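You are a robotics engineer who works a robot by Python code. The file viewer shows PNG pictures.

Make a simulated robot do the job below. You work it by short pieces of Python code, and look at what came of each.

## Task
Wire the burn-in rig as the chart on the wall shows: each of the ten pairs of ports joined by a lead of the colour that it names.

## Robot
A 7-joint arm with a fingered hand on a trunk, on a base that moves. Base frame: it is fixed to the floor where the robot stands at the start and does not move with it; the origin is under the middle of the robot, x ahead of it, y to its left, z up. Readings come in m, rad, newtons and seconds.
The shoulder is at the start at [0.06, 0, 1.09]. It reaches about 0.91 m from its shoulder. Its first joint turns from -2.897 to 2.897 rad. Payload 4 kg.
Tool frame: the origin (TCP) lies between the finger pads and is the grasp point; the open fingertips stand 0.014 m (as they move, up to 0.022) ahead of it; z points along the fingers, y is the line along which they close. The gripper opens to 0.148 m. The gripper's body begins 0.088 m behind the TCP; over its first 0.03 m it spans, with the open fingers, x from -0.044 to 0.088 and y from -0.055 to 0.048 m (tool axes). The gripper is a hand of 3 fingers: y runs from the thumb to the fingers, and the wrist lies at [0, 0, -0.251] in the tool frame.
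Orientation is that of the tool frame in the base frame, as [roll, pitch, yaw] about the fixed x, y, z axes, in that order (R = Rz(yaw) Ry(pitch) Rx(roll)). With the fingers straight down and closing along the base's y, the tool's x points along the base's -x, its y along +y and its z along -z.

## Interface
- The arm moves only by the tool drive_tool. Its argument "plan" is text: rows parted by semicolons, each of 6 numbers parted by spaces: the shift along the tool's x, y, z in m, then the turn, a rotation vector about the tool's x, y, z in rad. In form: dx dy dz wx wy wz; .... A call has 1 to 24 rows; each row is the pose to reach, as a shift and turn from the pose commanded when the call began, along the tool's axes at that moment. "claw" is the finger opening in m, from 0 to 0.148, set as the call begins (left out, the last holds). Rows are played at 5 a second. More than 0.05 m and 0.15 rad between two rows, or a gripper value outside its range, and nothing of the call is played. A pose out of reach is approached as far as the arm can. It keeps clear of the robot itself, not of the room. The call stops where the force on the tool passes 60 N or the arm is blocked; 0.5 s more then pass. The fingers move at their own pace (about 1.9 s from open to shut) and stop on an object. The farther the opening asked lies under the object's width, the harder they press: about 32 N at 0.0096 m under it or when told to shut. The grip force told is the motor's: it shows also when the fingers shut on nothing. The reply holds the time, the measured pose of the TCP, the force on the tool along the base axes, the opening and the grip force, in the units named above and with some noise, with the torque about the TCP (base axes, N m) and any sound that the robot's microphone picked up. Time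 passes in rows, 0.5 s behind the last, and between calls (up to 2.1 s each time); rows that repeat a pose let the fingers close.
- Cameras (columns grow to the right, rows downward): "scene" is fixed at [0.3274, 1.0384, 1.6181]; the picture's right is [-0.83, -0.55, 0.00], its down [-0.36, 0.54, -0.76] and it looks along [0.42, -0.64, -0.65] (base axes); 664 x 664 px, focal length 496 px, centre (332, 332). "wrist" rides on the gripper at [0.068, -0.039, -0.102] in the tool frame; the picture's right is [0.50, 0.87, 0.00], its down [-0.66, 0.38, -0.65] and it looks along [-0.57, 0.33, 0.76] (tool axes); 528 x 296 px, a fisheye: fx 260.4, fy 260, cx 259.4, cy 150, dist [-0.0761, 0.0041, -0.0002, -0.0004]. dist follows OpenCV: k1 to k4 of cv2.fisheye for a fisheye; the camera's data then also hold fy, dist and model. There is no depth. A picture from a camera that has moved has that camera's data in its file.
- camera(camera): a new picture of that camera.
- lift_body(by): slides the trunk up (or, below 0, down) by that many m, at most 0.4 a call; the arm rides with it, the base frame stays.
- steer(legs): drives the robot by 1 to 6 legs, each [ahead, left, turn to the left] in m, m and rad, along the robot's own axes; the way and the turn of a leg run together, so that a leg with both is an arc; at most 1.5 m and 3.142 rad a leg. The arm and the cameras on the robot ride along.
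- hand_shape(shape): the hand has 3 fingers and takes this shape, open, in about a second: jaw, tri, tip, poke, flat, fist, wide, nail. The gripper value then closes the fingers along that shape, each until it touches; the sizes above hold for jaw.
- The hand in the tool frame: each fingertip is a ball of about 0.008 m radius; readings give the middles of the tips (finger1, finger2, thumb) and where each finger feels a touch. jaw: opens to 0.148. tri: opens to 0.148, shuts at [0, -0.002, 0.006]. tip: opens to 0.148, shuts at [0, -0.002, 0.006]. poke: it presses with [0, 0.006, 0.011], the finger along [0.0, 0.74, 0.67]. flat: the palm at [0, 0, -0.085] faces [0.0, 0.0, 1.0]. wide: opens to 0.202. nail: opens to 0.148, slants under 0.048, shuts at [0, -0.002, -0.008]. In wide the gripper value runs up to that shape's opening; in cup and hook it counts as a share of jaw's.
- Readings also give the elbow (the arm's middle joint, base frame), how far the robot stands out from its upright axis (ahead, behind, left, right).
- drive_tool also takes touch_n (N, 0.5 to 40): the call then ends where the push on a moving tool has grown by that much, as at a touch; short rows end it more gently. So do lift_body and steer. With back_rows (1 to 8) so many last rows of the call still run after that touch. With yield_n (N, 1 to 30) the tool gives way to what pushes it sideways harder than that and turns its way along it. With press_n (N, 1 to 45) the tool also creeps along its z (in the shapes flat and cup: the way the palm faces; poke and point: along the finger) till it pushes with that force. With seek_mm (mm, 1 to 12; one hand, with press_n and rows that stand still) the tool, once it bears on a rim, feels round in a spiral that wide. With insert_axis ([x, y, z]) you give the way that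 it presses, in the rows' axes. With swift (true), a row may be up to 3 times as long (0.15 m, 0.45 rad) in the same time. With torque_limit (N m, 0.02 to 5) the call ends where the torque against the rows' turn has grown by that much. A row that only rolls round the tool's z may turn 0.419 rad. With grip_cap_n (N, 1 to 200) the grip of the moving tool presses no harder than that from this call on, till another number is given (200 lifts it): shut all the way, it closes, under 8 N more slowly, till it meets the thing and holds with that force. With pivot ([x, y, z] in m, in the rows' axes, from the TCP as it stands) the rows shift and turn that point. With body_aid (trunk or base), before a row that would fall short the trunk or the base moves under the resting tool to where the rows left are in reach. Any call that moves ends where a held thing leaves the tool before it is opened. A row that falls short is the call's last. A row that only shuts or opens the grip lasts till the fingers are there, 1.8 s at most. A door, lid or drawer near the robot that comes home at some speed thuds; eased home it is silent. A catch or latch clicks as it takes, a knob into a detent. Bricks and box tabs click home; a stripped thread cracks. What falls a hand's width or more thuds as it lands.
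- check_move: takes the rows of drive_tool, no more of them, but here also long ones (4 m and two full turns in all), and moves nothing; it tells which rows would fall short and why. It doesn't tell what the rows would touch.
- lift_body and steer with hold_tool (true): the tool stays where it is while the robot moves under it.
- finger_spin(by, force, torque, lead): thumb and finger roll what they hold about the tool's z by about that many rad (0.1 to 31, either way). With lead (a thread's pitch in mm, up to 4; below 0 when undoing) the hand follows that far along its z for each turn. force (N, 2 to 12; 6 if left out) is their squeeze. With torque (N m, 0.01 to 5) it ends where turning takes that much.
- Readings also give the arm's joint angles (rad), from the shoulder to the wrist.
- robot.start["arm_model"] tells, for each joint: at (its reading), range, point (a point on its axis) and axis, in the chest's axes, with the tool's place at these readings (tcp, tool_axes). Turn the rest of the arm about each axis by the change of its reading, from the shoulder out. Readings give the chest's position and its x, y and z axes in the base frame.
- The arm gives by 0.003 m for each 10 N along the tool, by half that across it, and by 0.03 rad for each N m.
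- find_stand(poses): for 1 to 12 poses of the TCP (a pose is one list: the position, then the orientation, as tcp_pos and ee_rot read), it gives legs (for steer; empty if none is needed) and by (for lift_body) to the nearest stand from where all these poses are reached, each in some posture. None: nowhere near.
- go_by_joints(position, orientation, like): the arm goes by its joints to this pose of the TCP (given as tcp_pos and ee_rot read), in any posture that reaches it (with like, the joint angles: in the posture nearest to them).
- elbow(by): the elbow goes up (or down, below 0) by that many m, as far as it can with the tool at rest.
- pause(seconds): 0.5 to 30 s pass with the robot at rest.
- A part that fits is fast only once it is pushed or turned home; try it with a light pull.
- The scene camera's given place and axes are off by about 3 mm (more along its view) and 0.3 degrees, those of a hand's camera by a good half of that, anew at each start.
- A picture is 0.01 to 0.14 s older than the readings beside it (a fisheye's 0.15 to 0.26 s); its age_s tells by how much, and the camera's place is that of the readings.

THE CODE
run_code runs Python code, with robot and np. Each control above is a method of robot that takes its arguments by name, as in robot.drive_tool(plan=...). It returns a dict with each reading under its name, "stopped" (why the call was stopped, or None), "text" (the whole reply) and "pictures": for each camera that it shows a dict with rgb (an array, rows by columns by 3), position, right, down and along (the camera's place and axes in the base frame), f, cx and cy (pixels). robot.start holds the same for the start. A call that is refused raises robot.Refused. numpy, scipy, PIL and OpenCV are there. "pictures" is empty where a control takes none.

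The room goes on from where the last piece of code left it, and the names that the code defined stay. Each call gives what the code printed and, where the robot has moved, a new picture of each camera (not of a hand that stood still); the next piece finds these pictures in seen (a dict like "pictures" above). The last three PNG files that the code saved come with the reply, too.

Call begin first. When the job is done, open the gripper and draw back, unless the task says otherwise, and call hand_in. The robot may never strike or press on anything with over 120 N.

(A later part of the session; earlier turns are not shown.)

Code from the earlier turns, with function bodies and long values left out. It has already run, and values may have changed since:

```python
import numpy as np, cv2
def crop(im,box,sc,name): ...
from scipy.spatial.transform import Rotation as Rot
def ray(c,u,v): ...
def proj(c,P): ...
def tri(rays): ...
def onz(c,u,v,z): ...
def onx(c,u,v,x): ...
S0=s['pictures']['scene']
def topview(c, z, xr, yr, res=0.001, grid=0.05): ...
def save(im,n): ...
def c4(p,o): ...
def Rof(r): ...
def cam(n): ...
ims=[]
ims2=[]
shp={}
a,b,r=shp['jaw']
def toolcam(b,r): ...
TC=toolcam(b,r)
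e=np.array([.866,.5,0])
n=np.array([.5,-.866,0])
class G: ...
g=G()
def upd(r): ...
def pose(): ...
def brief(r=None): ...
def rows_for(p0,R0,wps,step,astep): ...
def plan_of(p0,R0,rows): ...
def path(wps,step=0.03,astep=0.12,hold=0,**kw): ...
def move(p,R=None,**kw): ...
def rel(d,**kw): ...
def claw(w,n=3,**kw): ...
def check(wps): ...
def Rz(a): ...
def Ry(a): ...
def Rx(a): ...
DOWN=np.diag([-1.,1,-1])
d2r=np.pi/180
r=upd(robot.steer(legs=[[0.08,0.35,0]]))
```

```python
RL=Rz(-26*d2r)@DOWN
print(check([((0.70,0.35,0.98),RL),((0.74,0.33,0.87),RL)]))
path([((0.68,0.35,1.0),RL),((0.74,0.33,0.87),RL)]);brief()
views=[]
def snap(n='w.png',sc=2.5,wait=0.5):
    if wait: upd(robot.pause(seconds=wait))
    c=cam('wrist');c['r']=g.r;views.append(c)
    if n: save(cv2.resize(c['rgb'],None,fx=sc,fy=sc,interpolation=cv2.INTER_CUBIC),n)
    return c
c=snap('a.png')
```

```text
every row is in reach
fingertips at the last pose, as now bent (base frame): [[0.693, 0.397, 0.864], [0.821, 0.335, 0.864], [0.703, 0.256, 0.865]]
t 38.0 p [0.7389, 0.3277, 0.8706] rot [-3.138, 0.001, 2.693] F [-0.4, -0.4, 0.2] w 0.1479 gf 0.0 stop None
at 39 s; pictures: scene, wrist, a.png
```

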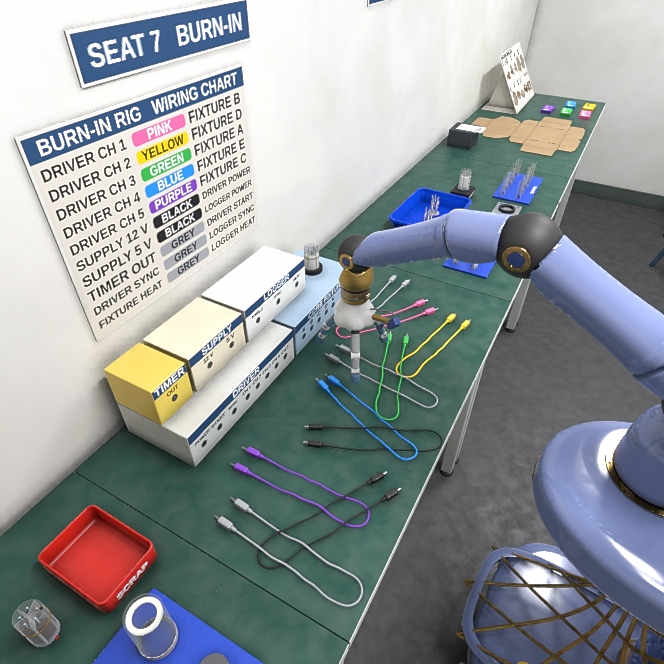

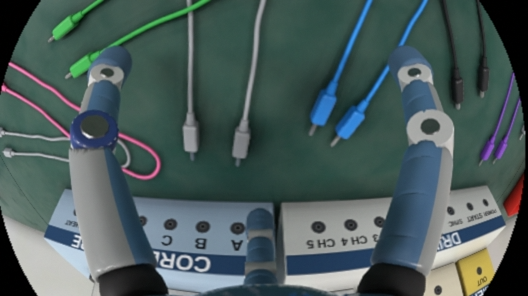

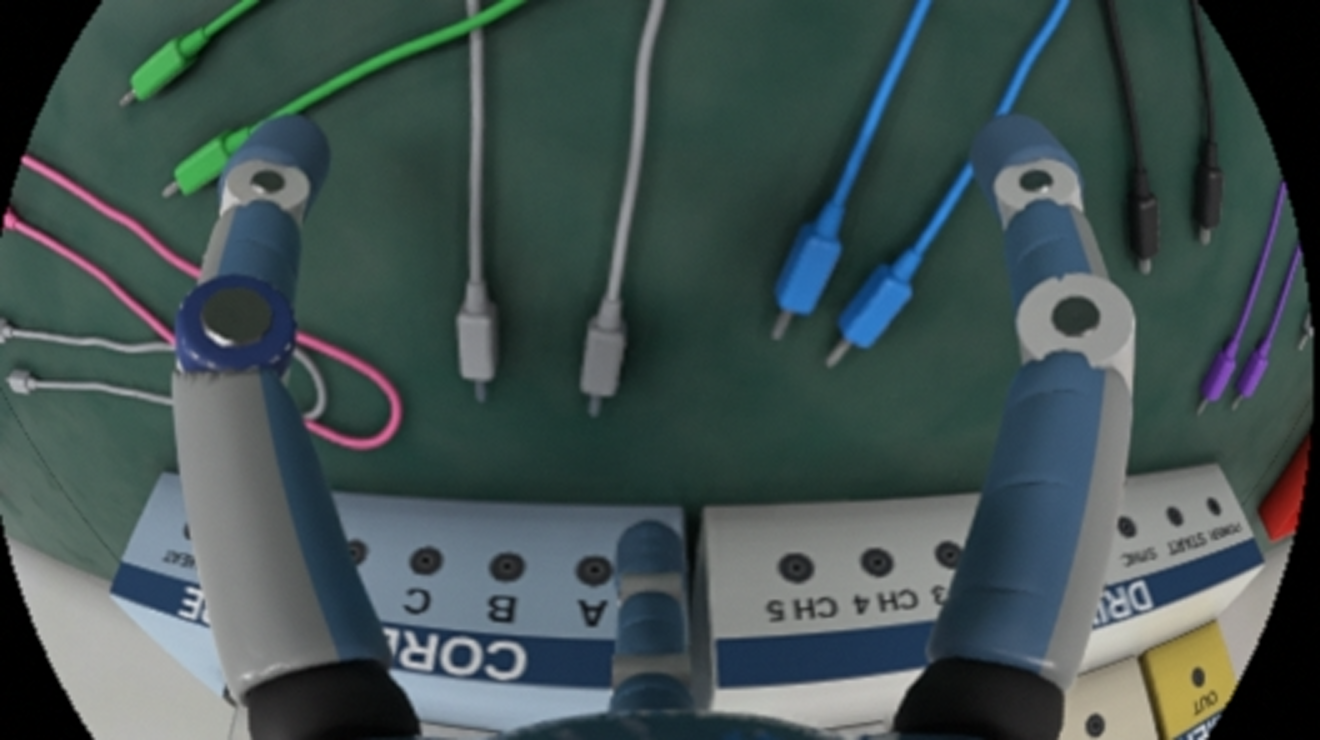

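```python
move((0.73,0.295,0.845),RL,step=0.02);brief()
c1=snap(None)
crop(c1['rgb'],(170,90,360,260),7,'a.png')
move((0.73,0.295,0.88),RL,step=0.02)
RL2=Rz(-116*d2r)@DOWN
print(check([((0.74,0.295,0.88),RL2)]))
move((0.74,0.295,0.88),RL2);move((0.775,0.36,0.85),RL2,step=0.02);brief()
c2=snap(None)
crop(c2['rgb'],(130,60,400,260),5,'b.png')
```

```text
t 39.7 p [0.7298, 0.2963, 0.8454] rot [-3.136, 0.002, 2.687] F [-0.3, 0.0, -0.4] w 0.1479 gf 0.0 stop None
every row is in reach
fingertips at the last pose, as now bent (base frame): [[0.808, 0.341, 0.874], [0.746, 0.213, 0.874], [0.666, 0.331, 0.875]]
t 45.5 p [0.7766, 0.3615, 0.8495] rot [3.139, -0.004, 1.122] F [-0.2, -0.9, 0.4] w 0.1479 gf 0.1 stop None
at 46 s; pictures: scene, wrist, a.png, b.png
```

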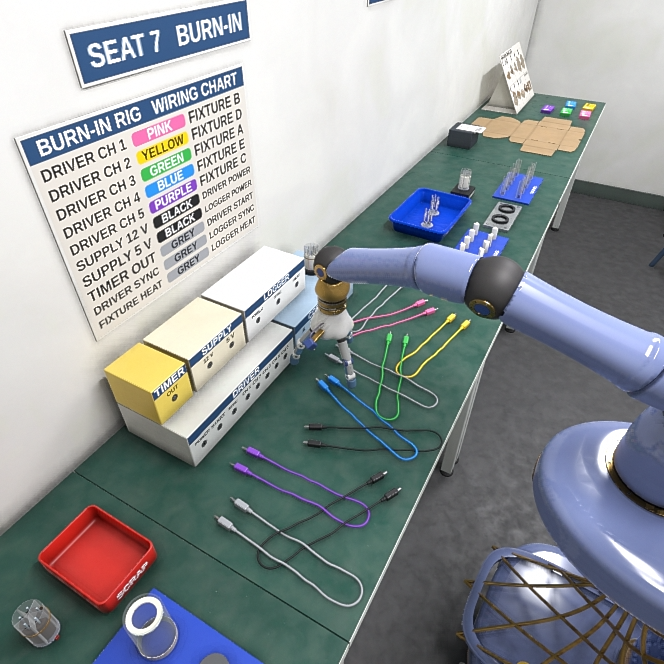

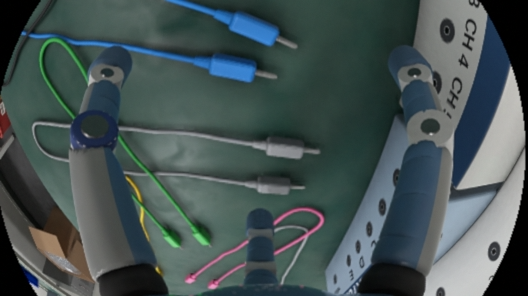

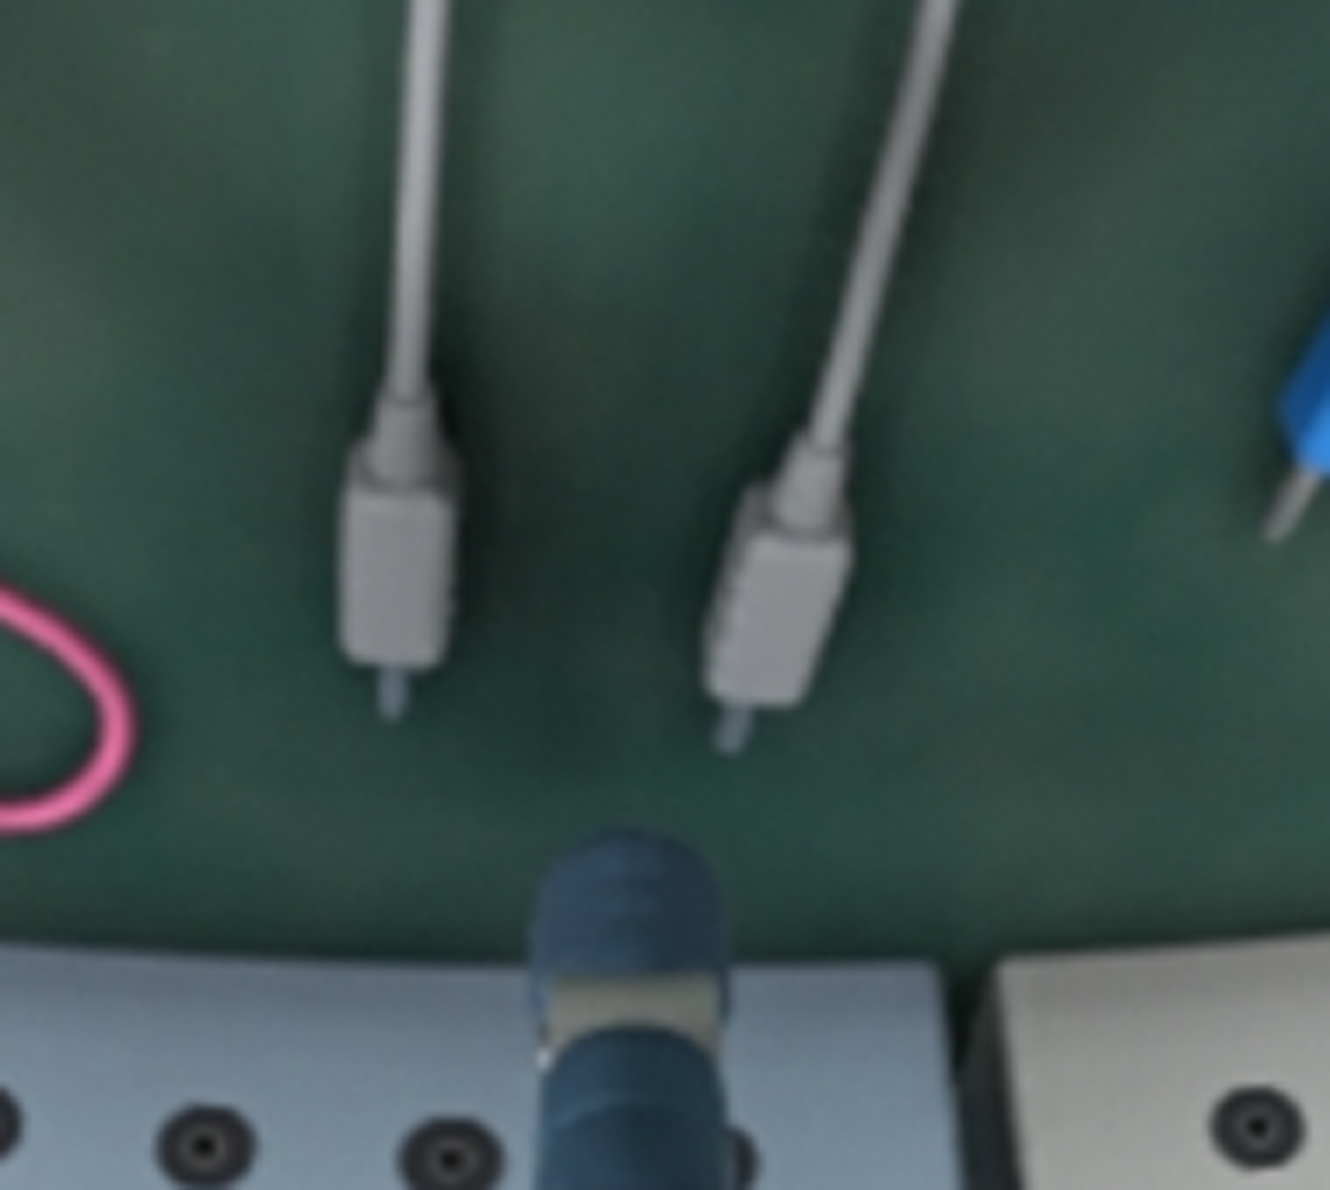

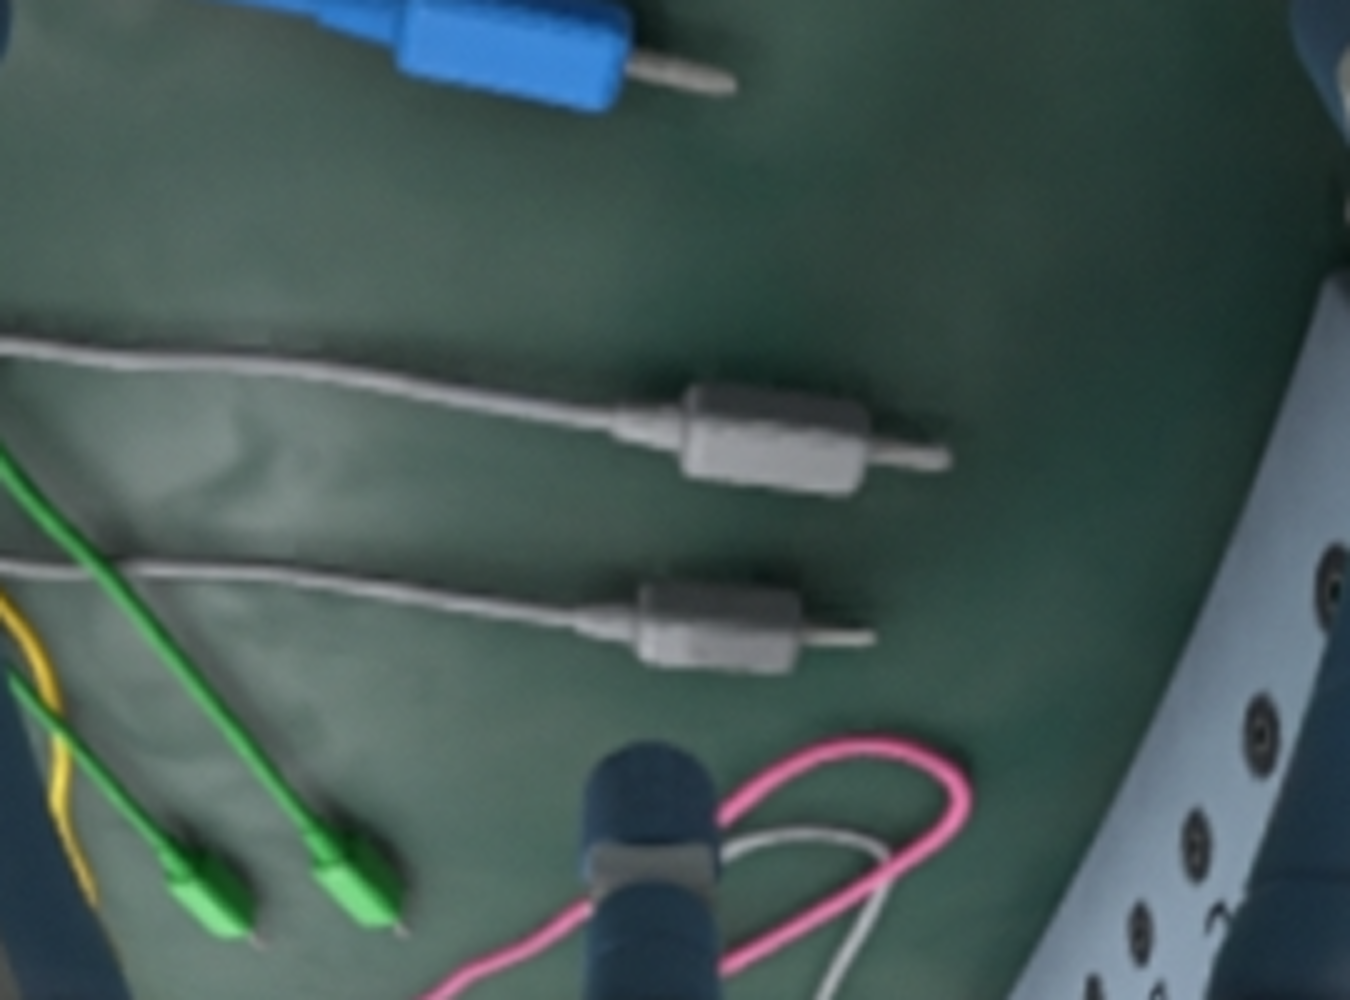

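```python
def uc(p,o,s): return (o[0]+(p[0]+.5)/s-.5,o[1]+(p[1]+.5)/s-.5)
A=lambda p:ray(c1,*uc(p,(170,90),7));B=lambda p:ray(c2,*uc(p,(130,60),5))
for nm,a,b in [('pin',(728,750),(951,458)),('top back +y',(850,543),(688,427)),('top back -y',(752,535),(684,473)),('top front +y',(802,706),(864,441)),('top front -y',(707,698),(856,495)),('relief end',(826,440),(612,418)),('pin2',(391,720),(877,637)),('relief2',(406,388),(577,619)),('A',(742,1162),None)]:
    if b: print(nm,tri([A(a),B(b)]))
for p in [(695,387),(866,402)]:
    o,d=B(p);print(o+d*(0.3215-o[1])/d[1])
move((0.74,0.36,0.92),RL2);brief();print(g.r['joint angles'])
```

```text
pin (array([0.8272, 0.3149, 0.8042]), [0.0002023814422956896, 0.00020238144229597191])
top back +y (array([0.7855, 0.323 , 0.8096]), [0.0006602211409278049, 0.0006602211409278769])
top back -y (array([0.7861, 0.3128, 0.8081]), [0.0003876277991263263, 0.0003876277991265089])
top front +y (array([0.8115, 0.3218, 0.8098]), [4.167150222574248e-05, 4.1671502225558566e-05])
top front -y (array([0.8123, 0.3106, 0.8087]), [0.000329802041979546, 0.00032980204197968])
relief end (array([0.7751, 0.3195, 0.8046]), [0.00032115160401394903, 0.00032115160401397457])
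pin2 (array([0.8239, 0.2733, 0.8046]), [9.276123006710483e-05, 9.276123006702774e-05])
relief2 (array([0.7715, 0.2757, 0.8046]), [0.0005440360152582898, 0.0005440360152581604])
[0.7874 0.3215 0.7991]
[0.8132 0.3215 0.8003]
t 47.1 p [0.7399, 0.3613, 0.9183] rot [3.138, 0.0, 1.123] F [0.5, 0.7, -0.2] w 0.1479 gf 0.0 stop None
[-0.185, 0.944, -0.37, 1.068, 0.319, 1.178, 0.293]
at 47 s; pictures: scene, wrist
```

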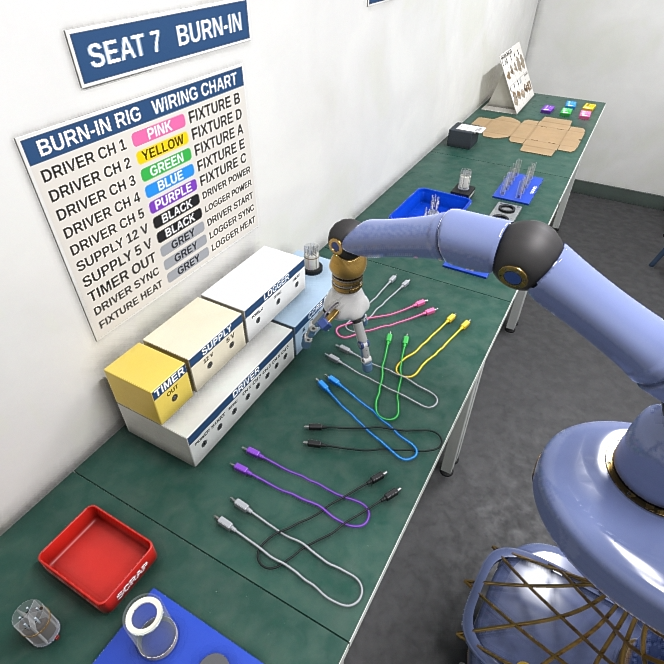

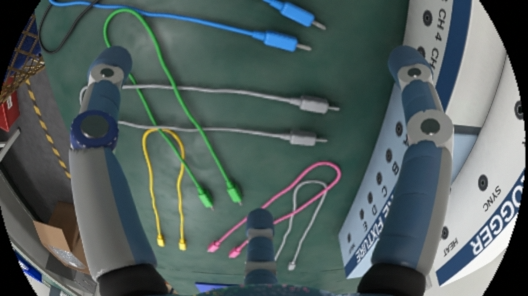

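```python
S=cam('scene')
pts=[(640,422),(600,422),(560,436),(538,462),(533,490),(542,520),(570,555),(610,585),(650,605)]
for z in (0.7,0.75,0.8,0.85,0.9):
    P=np.array([onz(S,*q,z)[:2] for q in pts]);M=np.c_[2*P,np.ones(len(P))];x=np.linalg.lstsq(M,(P**2).sum(1),rcond=None)[0]
    print(z,x[:2],np.sqrt(x[2]+x[:2]@x[:2]))
move((0.66,0.36,0.95),RL2)
r=upd(robot.steer(legs=[[0.07,0.04,0]]));brief();print(r['robot x, y, heading'])
RS=Rz(4*d2r)@Ry(-15*d2r)@Rz(-30*d2r)@DOWN
wp=[((0.78-0.068*(y-0.4),y,0.90),RS) for y in (0.38,0.26,0.14,0.5,0.62)]
print(check(wp))
```

```text
0.7 [0.0926 0.2353] 0.21689405811494605
0.75 [0.1054 0.279 ] 0.20508194297961532
0.8 [0.1182 0.3228] 0.19326982784428412
0.85 [0.131  0.3665] 0.18145771270895308
0.9 [0.1438 0.4102] 0.16964559757362319
t 49.5 p [0.7289, 0.3971, 0.9479] rot [-3.138, 0.002, 1.114] F [0.0, -0.5, 0.1] w 0.1479 gf 0.0 stop None
[0.1441, 0.3947, 0.007]
every row is in reach
fingertips at the last pose, as now bent (base frame): [[0.721, 0.689, 0.885], [0.845, 0.627, 0.917], [0.731, 0.547, 0.885]]
at 50 s; pictures: scene, wrist
```

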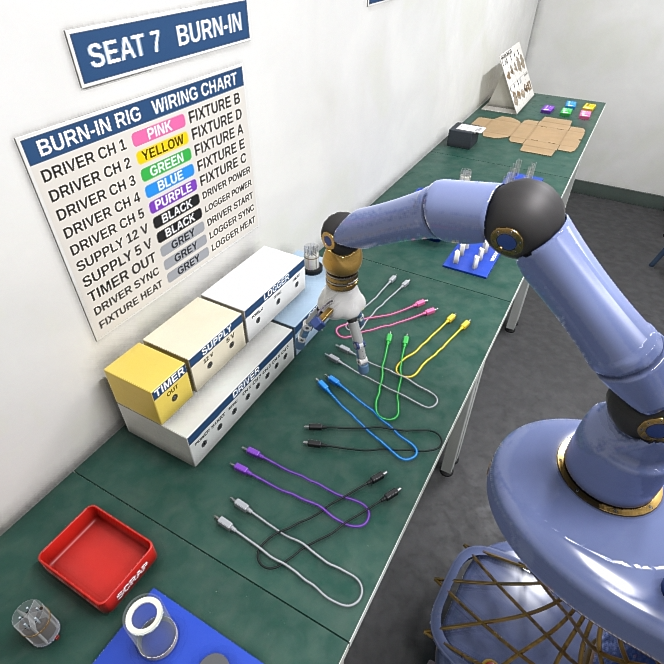

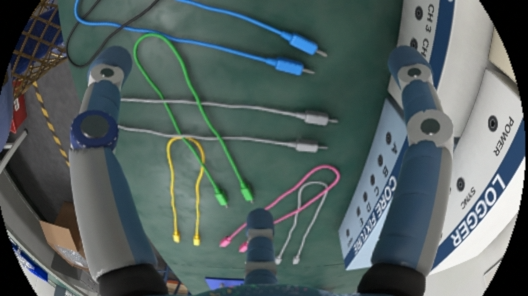

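```python
sv=[]
move((0.72,0.38,0.95),RS)
for y in (0.36,0.25,0.14,0.47,0.58,0.66):
    move((0.765-0.068*(y-0.4),y,0.90),RS);sv.append(snap(None,wait=0.6))
brief()
ims=[np.ascontiguousarray(c['rgb'][::-1,::-1]) for c in sv]
save(cv2.resize(np.vstack([np.hstack(ims[0:2]),np.hstack(ims[2:4]),np.hstack(ims[4:6])]),None,fx=1.5,fy=1.5,interpolation=cv2.INTER_CUBIC),'a.png')
```

```text
t 65.1 p [0.7482, 0.6578, 0.9002] rot [3.007, 0.229, 2.67] F [-0.08, 0.1, 0.55] w 0.1479 gf 0.0 stop None
at 65 s; pictures: scene, wrist, a.png
```

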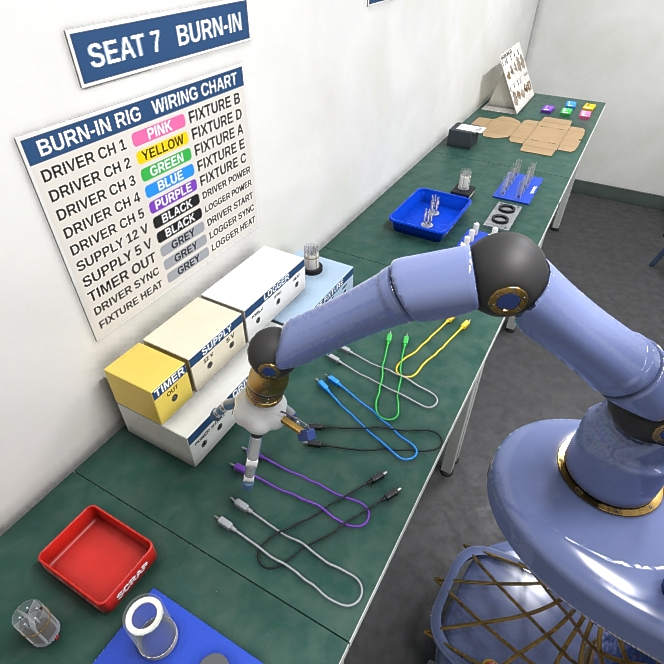

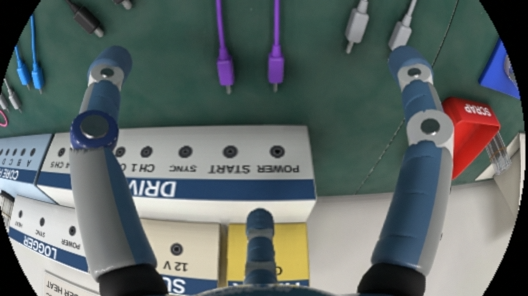

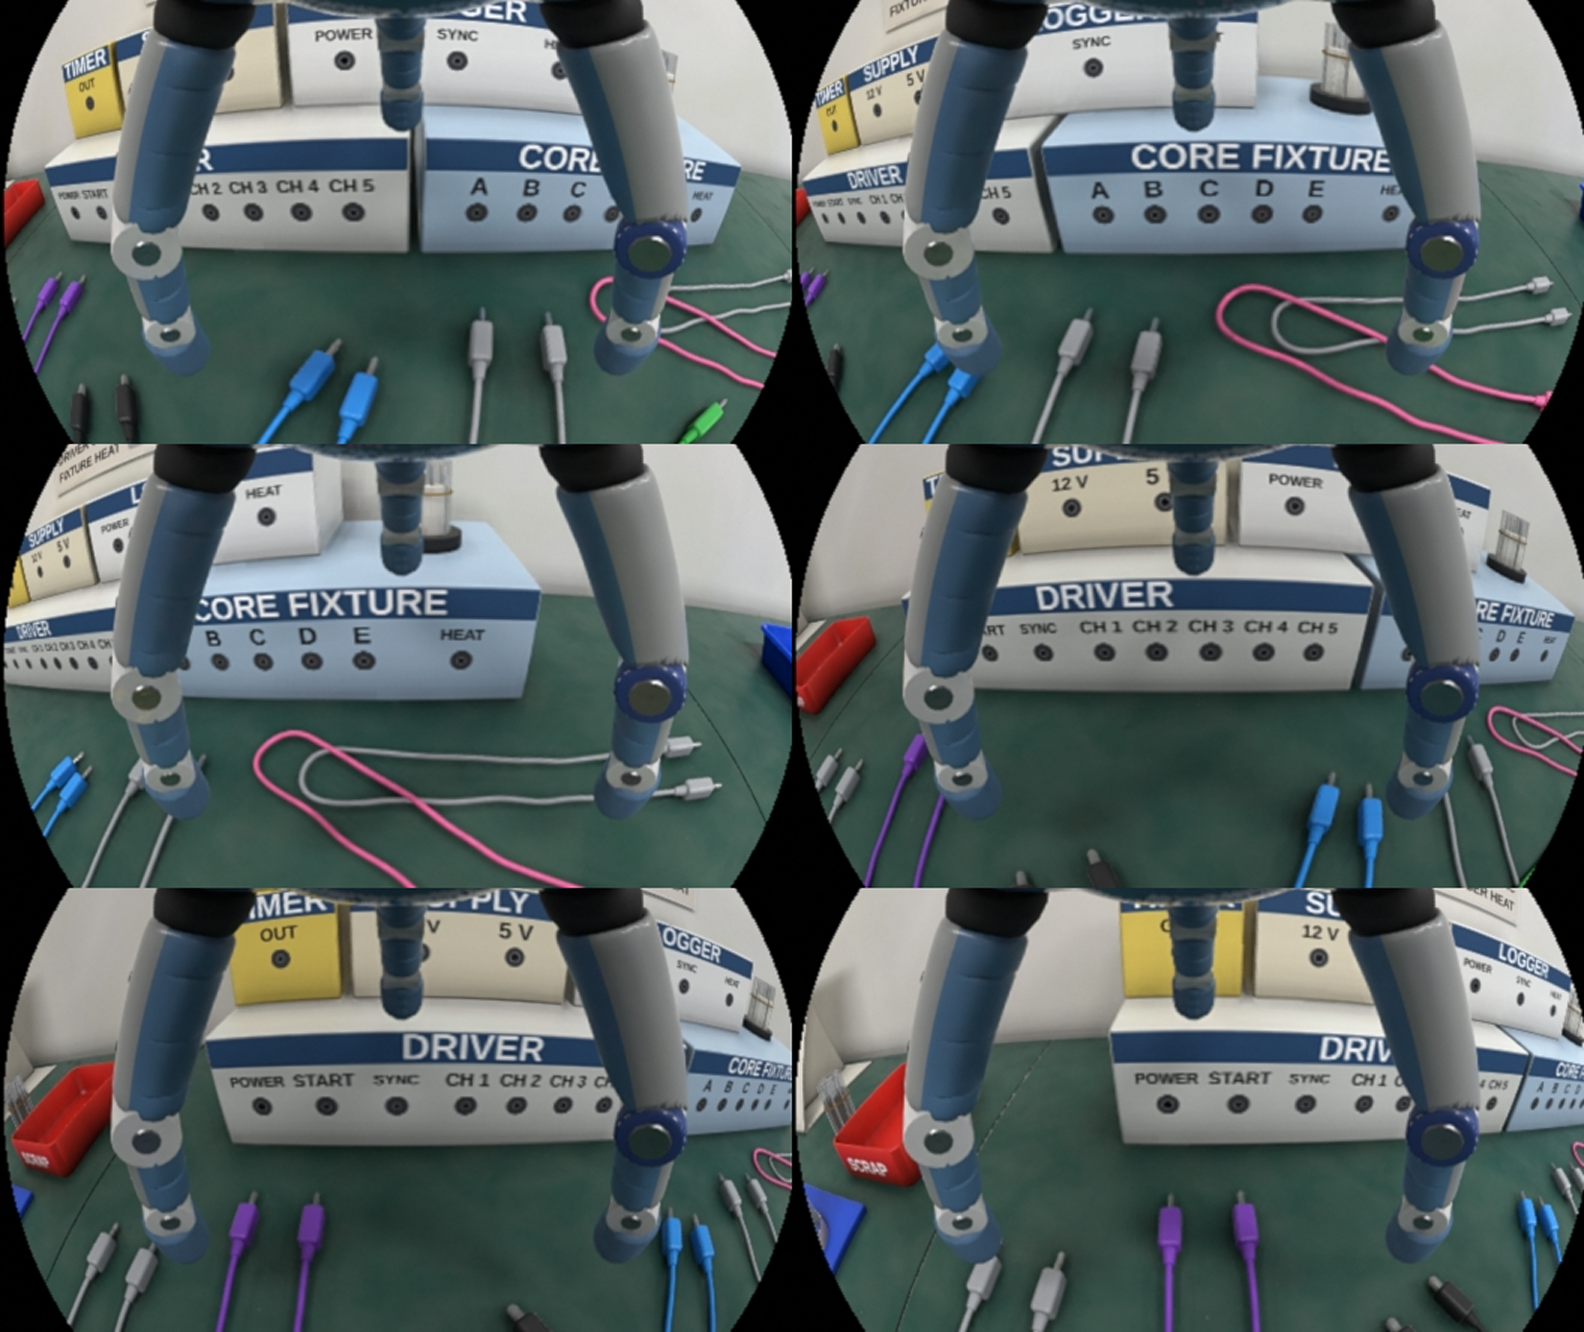

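```python
YAW=3.9*d2r
def Rg(yaw,th=45*d2r,roll=-30*d2r):
    a=np.array([np.cos(yaw),np.sin(yaw),0]);u=np.array([0,0,1.])
    z=np.sin(th)*a-np.cos(th)*u;f=np.cos(th)*a+np.sin(th)*u
    return np.c_[f,np.cross(z,f),z]@Rz(roll)
move((0.70,0.55,0.95),RS)
print(check([((0.70,0.55,0.95),Rg(YAW,15*d2r)),((0.75,0.55,0.90),Rg(YAW))]))
move((0.70,0.55,0.95),Rg(YAW,15*d2r));print(g.r['joint angles'])
for y,z in ((0.58,0.88),(0.45,0.88),(0.32,0.88),(0.18,0.88)):
    move((0.785-0.068*(y-0.4),y,z),Rg(YAW));sv.append(snap(None,wait=0.6));brief();print(g.r['joint angles'])
for y,z in ((0.28,0.96),(0.45,0.96),(0.6,0.96)):
    move((0.82-0.068*(y-0.4),y,z),Rg(YAW));sv.append(snap(None,wait=0.6));brief();print(g.r['joint angles'])
ims=[c['rgb'] for c in sv[6:]]
save(cv2.resize(np.vstack([np.hstack(ims[0:2]),np.hstack(ims[2:4]),np.hstack(ims[4:6])]),None,fx=1.3,fy=1.3,interpolation=cv2.INTER_CUBIC),'a.png')
```

```text
every row is in reach
fingertips at the last pose, as now bent (base frame): [[0.811, 0.555, 0.952], [0.729, 0.479, 0.865], [0.72, 0.62, 0.865]]
[-0.845, 0.56, -0.67, 1.812, 0.459, 0.661, 0.951]
t 72.5 p [0.7722, 0.5814, 0.8787] rot [2.676, -0.656, 0.752] F [-0.18, 0.17, -0.58] w 0.1479 gf 0.1 stop None
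[-0.59, 0.705, -0.213, 1.967, 0.572, -0.293, 0.852]
t 74.5 p [0.7804, 0.4474, 0.8799] rot [2.673, -0.664, 0.76] F [0.29, 0.45, -0.04] w 0.1479 gf 0.1 stop None
[-0.052, 0.646, 0.045, 2.075, 0.096, -0.374, 0.953]
t 76.5 p [0.7888, 0.3204, 0.8818] rot [2.685, -0.654, 0.754] F [-0.42, 0.1, -0.4] w 0.1479 gf 0.0 stop None
[0.44, 0.686, 0.265, 2.0, -0.312, -0.279, 1.019]
t 79.1 p [0.8022, 0.18, 0.878] rot [2.68, -0.66, 0.745] F [0.01, -0.19, -0.05] w 0.1479 gf 0.0 stop None
[0.97, 0.897, 0.632, 1.763, -0.681, -0.045, 0.981]
t 81.2 p [0.8284, 0.2824, 0.9626] rot [2.674, -0.659, 0.755] F [0.01, -0.07, -0.43] w 0.1479 gf 0.1 stop None
[0.682, 0.642, 0.524, 1.813, -0.487, 0.012, 1.101]
t 83.4 p [0.8153, 0.4484, 0.9586] rot [2.675, -0.659, 0.755] F [-0.16, 0.27, 0.28] w 0.1479 gf 0.0 stop None
[-0.148, 0.529, -0.079, 1.93, -0.106, -0.105, 1.194]
t 86.3 p [0.806, 0.5987, 0.9597] rot [2.678, -0.659, 0.754] F [-0.22, 0.25, -0.07] w 0.1479 gf 0.1 stop None
[-0.822, 0.653, -0.532, 1.808, 0.208, 0.016, 1.286]
at 86 s; pictures: scene, wrist, a.png
```

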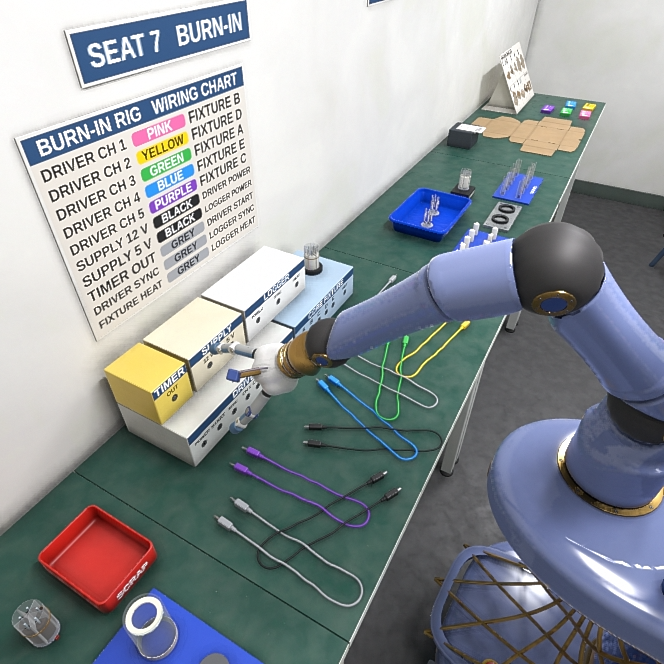

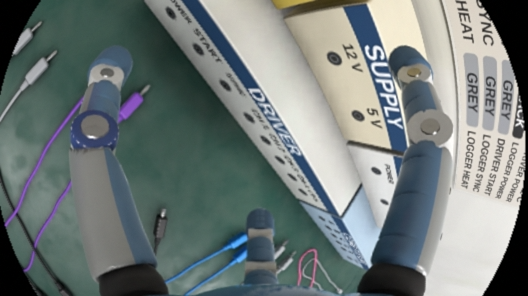

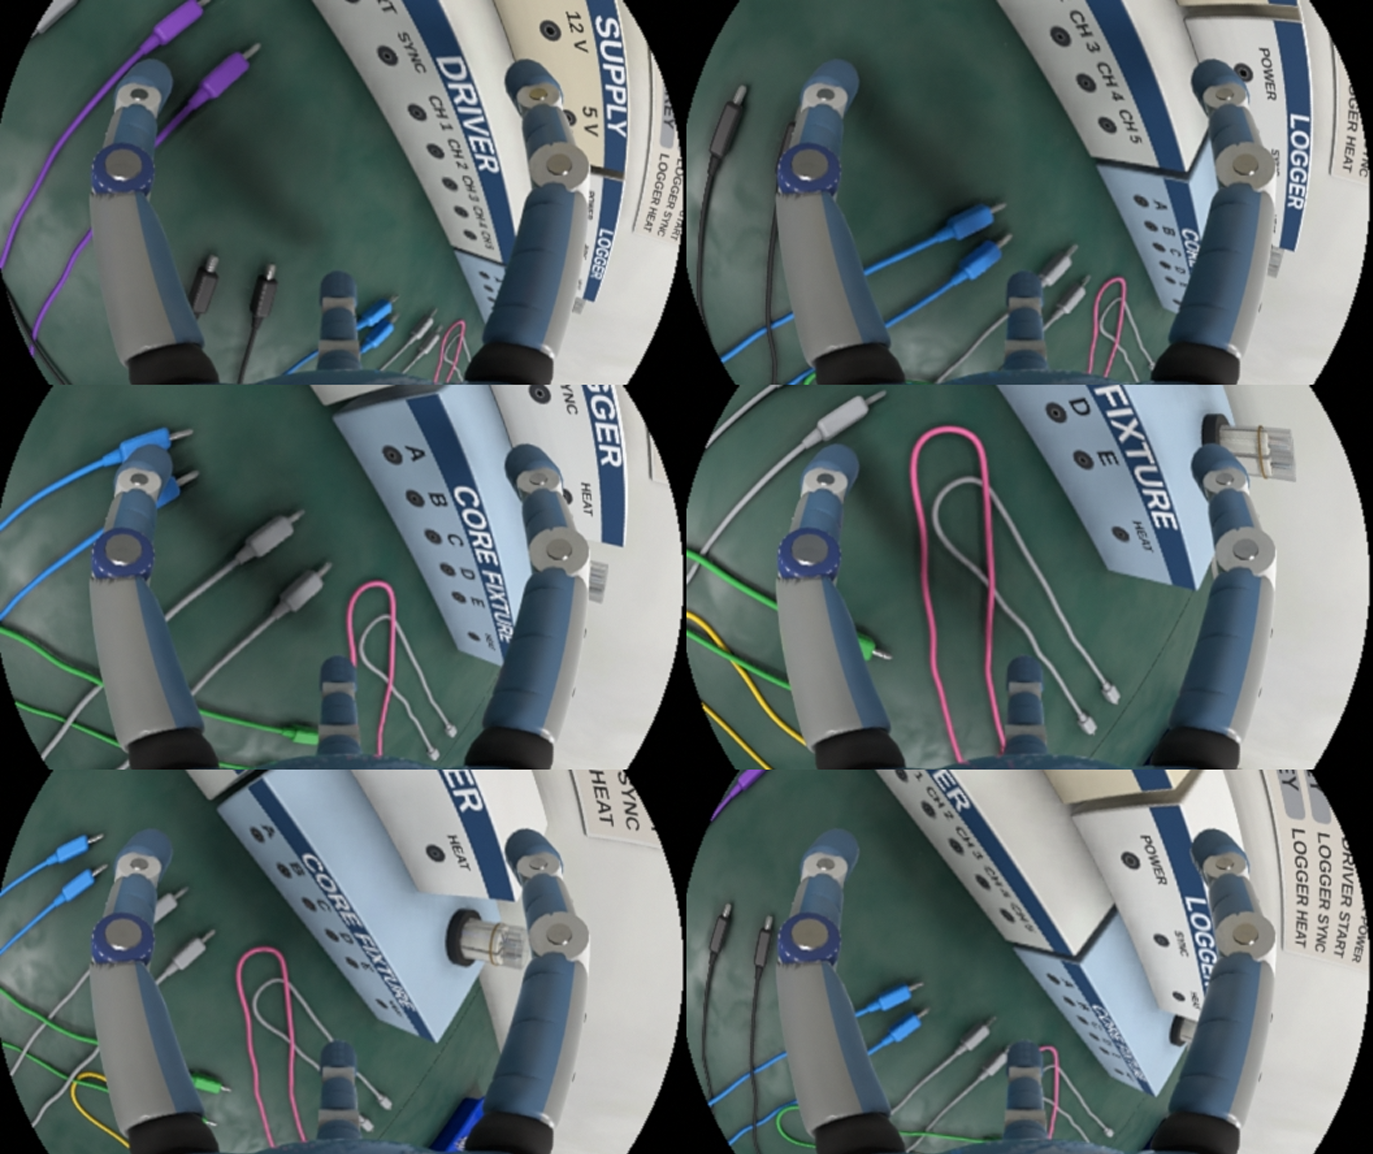

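```python
from scipy.optimize import least_squares
from scipy import ndimage as ndi
NA=np.array([np.cos(YAW),np.sin(YAW),0]);NL=np.array([-np.sin(YAW),np.cos(YAW),0]);UP=np.array([0,0,1.])
def c4(p,o): return (o[0]+p[0]/4-.375,o[1]+p[1]/4-.375)
def onplane(c,u,v,p0,n):
    o,d=ray(c,u,v);return o+d*((p0-o)@n)/(d@n)
low=dict(POWER=(457,853),START=(518,786),SYNC=(576,722),CH1=(630,665),CH2=(670,622),CH3=(709,581),CH4=(746,541),CH5=(781,504),A=(856,423),B=(886,391),C=(915,358),D=(945,327),E=(972,298),HEAT=(1019,247))
upp=dict(OUT=(338,669),V12=(479,539),V5=(566,458),LPOWER=(672,359),LSYNC=(753,286),LHEAT=(827,215))
PORT={}
for k,v in low.items(): PORT[k]=onplane(S0,*c4(v,(90,230)),np.array([0.8663,0.5881,0.833]),NA)
for k,v in upp.items(): PORT[k]=onplane(S0,*c4(v,(90,230)),np.array([0.9265,0.5762,0.923]),NA)
def patch(c,P,e1,e2,half,res):
    t=np.arange(-half,half+res/2,res);V,U=np.meshgrid(t,t,indexing='ij')
    X=P+U[...,None]*e1+V[...,None]*e2
    uv=proj(c,X).astype(np.float32)
    ok=(uv[...,0].min()>1)&(uv[...,1].min()>1)&(uv[...,0].max()<c['rgb'].shape[1]-2)&(uv[...,1].max()<c['rgb'].shape[0]-2)
    return cv2.remap(c['rgb'],uv[...,0],uv[...,1],cv2.INTER_CUBIC),X,ok
def findport(c,P):
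    im,X,ok=patch(c,P,-NL,-UP,0.016,0.0004)
    if not ok: return None
    gr=im.astype(float).mean(2);bg=np.percentile(gr,75);lo=np.percentile(gr,6)
    m=ndi.binary_fill_holes(gr<(bg+lo)/2);lab,n=ndi.label(m)
    l=lab[40,40]
    if l==0: return None
    mm=lab==l;ar=mm.sum()*0.16
    if mm[0].any() or mm[-1].any() or mm[:,0].any() or mm[:,-1].any(): return None
    ev=np.linalg.eigvalsh(np.cov(np.array(np.nonzero(mm))))
    if not(130<ar<230) or ev[1]/ev[0]>1.35: return None
    return proj(c,X[mm].mean(0)),ar,im
obs=[]
for i,c in enumerate(views):
    for k,P in PORT.items():
        dist=np.linalg.norm(P-c['position'])
        if dist>0.30 or abs((P-c['position'])@NA)/dist<0.45: continue
        f=findport(c,P)
        if f: obs.append((i,k,f[0],f[1]))
print(len(obs),np.mean([o[3] for o in obs]));print({k:sum(o[1]==k for o in obs) for k in PORT})
names=list(PORT)
def corr(c,x):
    R=Rof(c['r']);d=dict(c);dR=R@Rot.from_rotvec(x[3:6]).as_matrix()@R.T
    d['position']=c['position']+R@x[:3]
    for k in('right','down','along'):d[k]=dR@c[k]
    return d
def res(x):
    P=x[6:].reshape(-1,3);cc={i:corr(views[i],x) for i in set(o[0] for o in obs)}
    e=[(proj(cc[i],P[names.index(k)])-uv)/0.4 for i,k,uv,_ in obs]
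    return np.r_[np.concatenate(e),x[:3]/0.002,x[3:6]/0.003,(P-np.array([PORT[k] for k in names])).ravel()/0.01]
x0=np.r_[np.zeros(6),np.array([PORT[k] for k in names]).ravel()]
sol=least_squares(res,x0,loss='soft_l1');x=sol.x
print(x[:6],np.sqrt(np.mean(res(x)[:2*len(obs)]**2))*0.4,np.sqrt(np.diag(np.linalg.inv(sol.jac.T@sol.jac)))[:9])
for k,P in zip(names,x[6:].reshape(-1,3)): print(k,P,'a %.4f l %.4f'%(P@NA,P@NL),(P-PORT[k])*1000)
```

```text
77 173.68935064935064
{'POWER': 2, 'START': 2, 'SYNC': 4, 'CH1': 4, 'CH2': 4, 'CH3': 5, 'CH4': 6, 'CH5': 6, 'A': 4, 'B': 7, 'C': 6, 'D': 4, 'E': 4, 'HEAT': 3, 'OUT': 1, 'V12': 4, 'V5': 2, 'LPOWER': 3, 'LSYNC': 4, 'LHEAT': 2}
[-0.0004 -0.0006 -0.0004 -0.0017  0.004   0.0003] 0.3447371241948127 [0.0005 0.0004 0.0008 0.0017 0.0021 0.0014 0.0016 0.0006 0.0012]
POWER [0.8592 0.6823 0.8342] a 0.9036 l 0.6223 [-0.7819  1.5294  1.2016]
START [0.8622 0.6355 0.8344] a 0.9034 l 0.5754 [-0.9217  0.6429  0.4409]
SYNC [0.8652 0.5886 0.8343] a 0.9032 l 0.5284 [-1.0657  0.2123 -0.8002]
CH1 [0.869  0.5428 0.834 ] a 0.9039 l 0.4824 [-0.4202 -0.0006 -0.5527]
CH2 [0.8719 0.5068 0.8337] a 0.9043 l 0.4463 [ 0.0734 -0.3494 -0.9389]
CH3 [0.875  0.4709 0.8335] a 0.9050 l 0.4103 [ 0.6593  0.0496 -0.5597]
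CH4 [0.8774 0.4351 0.8337] a 0.9049 l 0.3744 [ 0.6082  0.2695 -0.5302]
CH5 [0.8804 0.399  0.8335] a 0.9055 l 0.3382 [ 1.2719 -0.2796 -0.3694]
A [0.8872 0.3163 0.8332] a 0.9067 l 0.2553 [ 2.4716 -1.4248 -1.1512]
B [0.8883 0.2812 0.834 ] a 0.9054 l 0.2201 [ 1.206  -1.8372 -0.2232]
C [0.8908 0.2454 0.834 ] a 0.9054 l 0.1843 [ 1.2863 -2.5904 -1.6531]
D [0.8933 0.2095 0.8341] a 0.9055 l 0.1482 [ 1.2967 -1.0242 -0.622 ]
E [0.8961 0.1739 0.8343] a 0.9059 l 0.1125 [ 1.6897 -1.5405 -0.4919]
HEAT [0.9007 0.1092 0.8343] a 0.9061 l 0.0477 [ 1.9132 -1.9902 -1.0476]
OUT [0.9193 0.6774 0.924 ] a 0.9632 l 0.6133 [-0.3643  0.7465 -0.3121]
V12 [0.9259 0.5767 0.924 ] a 0.9630 l 0.5124 [-0.5391  0.2818 -0.0444]
V5 [0.93   0.5078 0.9242] a 0.9624 l 0.4434 [-1.2325  0.7987 -0.1546]
LPOWER [0.9383 0.4117 0.9241] a 0.9641 l 0.3470 [ 0.6691 -1.4649 -0.8228]
LSYNC [0.9451 0.3316 0.9237] a 0.9655 l 0.2666 [ 2.1069 -2.2421  0.0609]
LHEAT [0.9501 0.2533 0.924 ] a 0.9651 l 0.1881 [ 1.6122 -0.7241 -1.3373]
at 86 s; pictures: none, as the robot has not moved
```

```python
isup=np.array([k in upp for k in names])
def unpack(x):
    yw=x[6];na=np.array([np.cos(yw),np.sin(yw),0]);nl=np.array([-np.sin(yw),np.cos(yw),0])
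    return np.array([(x[8] if u else x[7])*na+l*nl+(x[10] if u else x[9])*UP for u,l in zip(isup,x[11:])])
def res2(x):
    P=unpack(x);cc={i:corr(views[i],x) for i in set(o[0] for o in obs)}
    e=[(proj(cc[i],P[names.index(k)])-uv)/0.4 for i,k,uv,_ in obs]
    return np.r_[np.concatenate(e),x[:3]/0.002,x[3:6]/0.003]
x0=np.r_[np.zeros(6),YAW,0.905,0.965,0.834,0.924,[PORT[k]@NL for k in names]]
sol=least_squares(res2,x0,loss='soft_l1');x=sol.x
print(x[:11],x[6]/d2r,np.sqrt(np.mean(res2(x)[:2*len(obs)]**2))*0.4,np.sqrt(np.diag(np.linalg.inv(sol.jac.T@sol.jac)))[:12]);print(x[11:])
MOUNT=x[:6].copy();YAW=x[6];NA=np.array([np.cos(YAW),np.sin(YAW),0]);NL=np.array([-np.sin(YAW),np.cos(YAW),0])
PORT=dict(zip(names,unpack(x)))
def snap(n=None,sc=2.5,wait=0.5):
    if wait: upd(robot.pause(seconds=wait))
    c=cam('wrist');c['r']=g.r;c=corr(c,MOUNT);g.c=c
    if n: save(cv2.resize(c['rgb'],None,fx=sc,fy=sc,interpolation=cv2.INTER_CUBIC),n)
    return c
F1=np.array([.866,.5,0]);PINCH=-0.0078*F1+np.array([0,0,0.006])
ZT=0.800;BL,BW,PL=0.028,0.012,0.014
def av(y): return np.array([np.cos(y),np.sin(y),0])
def lv(y): return np.array([-np.sin(y),np.cos(y),0])
def plugparts(L=None,W=None,H=None,pl=None):
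    L=L or BL;W=W or BW;H=H or W;pl=pl or PL;ch=0.0008
    body=[]
    for sx in(-1,1):
        for sy in(-1,1):
            for sz in(-1,1):
                for k in range(3):
                    v=np.array([L/2-ch,W/2-ch,H/2-ch]);v[k]+=ch;body.append(v*[sx,sy,sz])
    t=np.linspace(0,2*np.pi,12,endpoint=False)
    ring=lambda x,r:np.c_[np.full(12,x),r*np.cos(t),r*np.sin(t)]
    return [np.array(body),np.r_[ring(-L/2,.004),ring(-L/2-.011,.003)],np.r_[ring(L/2,.0018),ring(L/2+pl-.001,.0018),ring(L/2+pl,.001)]]
class View:
    # virtual pinhole view of a fisheye picture, aimed at P
    def __init__(s,c,P,half=0.04,n=400,up=None):
        s.o=np.array(c['position']);z=P-s.o;s.d=np.linalg.norm(z);z/=s.d
        up=-np.array(c['down']) if up is None else up
        xx=np.cross(z,up);xx/=np.linalg.norm(xx);yy=np.cross(z,xx)
        s.R=np.c_[xx,yy,z];s.n=n;s.f=s.d*n/2/half
        t=(np.arange(n)-(n-1)/2)/s.f;U,V=np.meshgrid(t,t)
        uv=proj(c,s.o+np.stack([U,V,np.ones_like(U)],-1)@s.R.T).astype(np.float32)
        s.im=cv2.remap(c['rgb'],uv[...,0],uv[...,1],cv2.INTER_CUBIC)
    def p(s,P):
        q=(np.asarray(P)-s.o)@s.R;return q[...,:2]/q[...,2:]*s.f+(s.n-1)/2
    def ray(s,u,v):
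        d=s.R@np.array([(u-(s.n-1)/2)/s.f,(v-(s.n-1)/2)/s.f,1]);return s.o,d/np.linalg.norm(d)
def hulls(v,C,R,parts): return [cv2.convexHull(v.p(C+q@R.T).astype(np.float32))[:,0] for q in parts]
def overlay(v,C,R,parts=None,sc=2,col=(255,0,0),im=None):
    if im is None: im=cv2.resize(v.im,None,fx=sc,fy=sc,interpolation=cv2.INTER_CUBIC)
    for h in hulls(v,C,R,parts or plugparts()):
        cv2.polylines(im,[np.int32(((h+.5)*sc-.5)*16)],True,col,1,cv2.LINE_AA,4)
    return im
def fgmap(im):
    f=cv2.GaussianBlur(im.astype(np.float32),(0,0),1.5)+2
    ch=f/f.sum(2,keepdims=True);gm=(ch[...,1]-ch[...,0]>0.05)&(ch[...,1]-ch[...,0]<0.25)&(ch[...,1]>ch[...,2])
    bg=np.median(f[gm],0);b=bg/np.linalg.norm(bg)
    d=np.linalg.norm(f-(f@b)[...,None]*b,axis=2)/np.linalg.norm(f,axis=2)
    return d
def fitplug(c,C0,yaw0,parts=None,rng=0.008,name='a.png',thr=None,z=None):
    from scipy.optimize import minimize
    parts=parts or plugparts();z=z or ZT+BW/2
    C0=np.array([C0[0],C0[1],z]);v=View(c,C0,0.045,360,up=av(yaw0));d=fgmap(v.im)
    def mask(x):
        m=np.zeros((v.n,v.n),np.uint8)
        for h in hulls(v,C0+[x[0],x[1],0],Rz(yaw0+x[2]),parts[:2]): cv2.fillConvexPoly(m,np.int32(h*16),255,cv2.LINE_AA,4)
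        return m/255.
    sc=np.clip((d-0.10)/0.05,-1,1)
    best=max(((mask(x)*sc).sum(),tuple(x)) for x in [(a,b,w) for a in np.arange(-rng,rng+1e-4,.002) for b in np.arange(-rng,rng+1e-4,.002) for w in(-.15,0,.15)])
    x=np.array(best[1]);m=mask(x)>.9;fg=np.median(d[ndi.binary_erosion(m,iterations=6)]);t=thr or min(fg*0.62,0.30)
    sc=np.clip((d-t)/(0.4*t),-1,1);S=np.array([.001,.001,.04])
    o=minimize(lambda y:-(mask(y*S)*sc).sum(),x/S,method='Nelder-Mead',options=dict(initial_simplex=np.vstack([x/S,x/S+np.eye(3)]),xatol=.03,fatol=1));x=o.x*S
    C=C0+[x[0],x[1],0];yaw=yaw0+x[2];g.v=v
    print('plug',C,'yaw %.1f'%(yaw/d2r),'shift mm',x[:2]*1000,'score %.2f'%(-o.fun/mask(x).sum()))
    if name: save(np.hstack([overlay(v,C,Rz(yaw),parts),cv2.resize(v.im,None,fx=2,fy=2,interpolation=cv2.INTER_CUBIC)]),name)
    return C,yaw
def goto(p,R,tol=0.0006,n=3,**kw):
    r=move(p,R,**kw)
    for i in range(n):
        if r['stopped']: break
        p1,R1=pose()
        if np.linalg.norm(p1-p)<tol and np.linalg.norm(Rot.from_matrix(R1.T@R).as_rotvec())<0.006: break
        r=move(p,R,hold=1)
    return r
TH=45*d2r
def look(C,yaw,h=0.05,w=0.08,back=0.015):
    R=Rg(yaw,TH);p=np.array([C[0],C[1],ZT+0.008+h])-back*av(yaw)-R@PINCH
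    p0,_=pose();zz=max(p0[2],p[2]+0.02)
    path([([p0[0],p0[1],zz],None),([p[0],p[1],zz],R),(p,R)],claw=w);return snap(wait=0.6)
move((0.74,0.5,0.96),Rg(YAW),claw=0.08)
r=upd(robot.steer(legs=[[0.0,-0.14,0]]));print(r['robot x, y, heading'])
c=look((0.797,0.274),-2*d2r);brief()
C,yw=fitplug(c,(0.797,0.274),-2*d2r)
```

```text
[-0.0006 -0.0006 -0.0007 -0.0015  0.0049  0.0001  0.0736  0.9068  0.9661  0.8339  0.924 ] 4.216109458979042 0.38646952494071285 [0.0004 0.0004 0.0007 0.0016 0.0017 0.0013 0.0007 0.0004 0.0005 0.0006 0.0005 0.0007]
[0.6173 0.5704 0.5233 0.4773 0.4413 0.4054 0.3694 0.3332 0.2507 0.2149 0.1791 0.1429 0.1072 0.0423 0.6078 0.507  0.4375 0.3416 0.2615 0.1828]
[0.1475, 0.2569, 0.012]
t 92.1 p [0.7823, 0.2762, 0.8656] rot [2.679, -0.658, 0.648] F [-0.12, 0.04, 0.04] w 0.0805 gf 0.2 stop None
plug [0.7935 0.2752 0.806 ] yaw -3.5 shift mm [-3.5113  1.1696] score 0.81
at 92 s; pictures: scene, wrist, a.png
```

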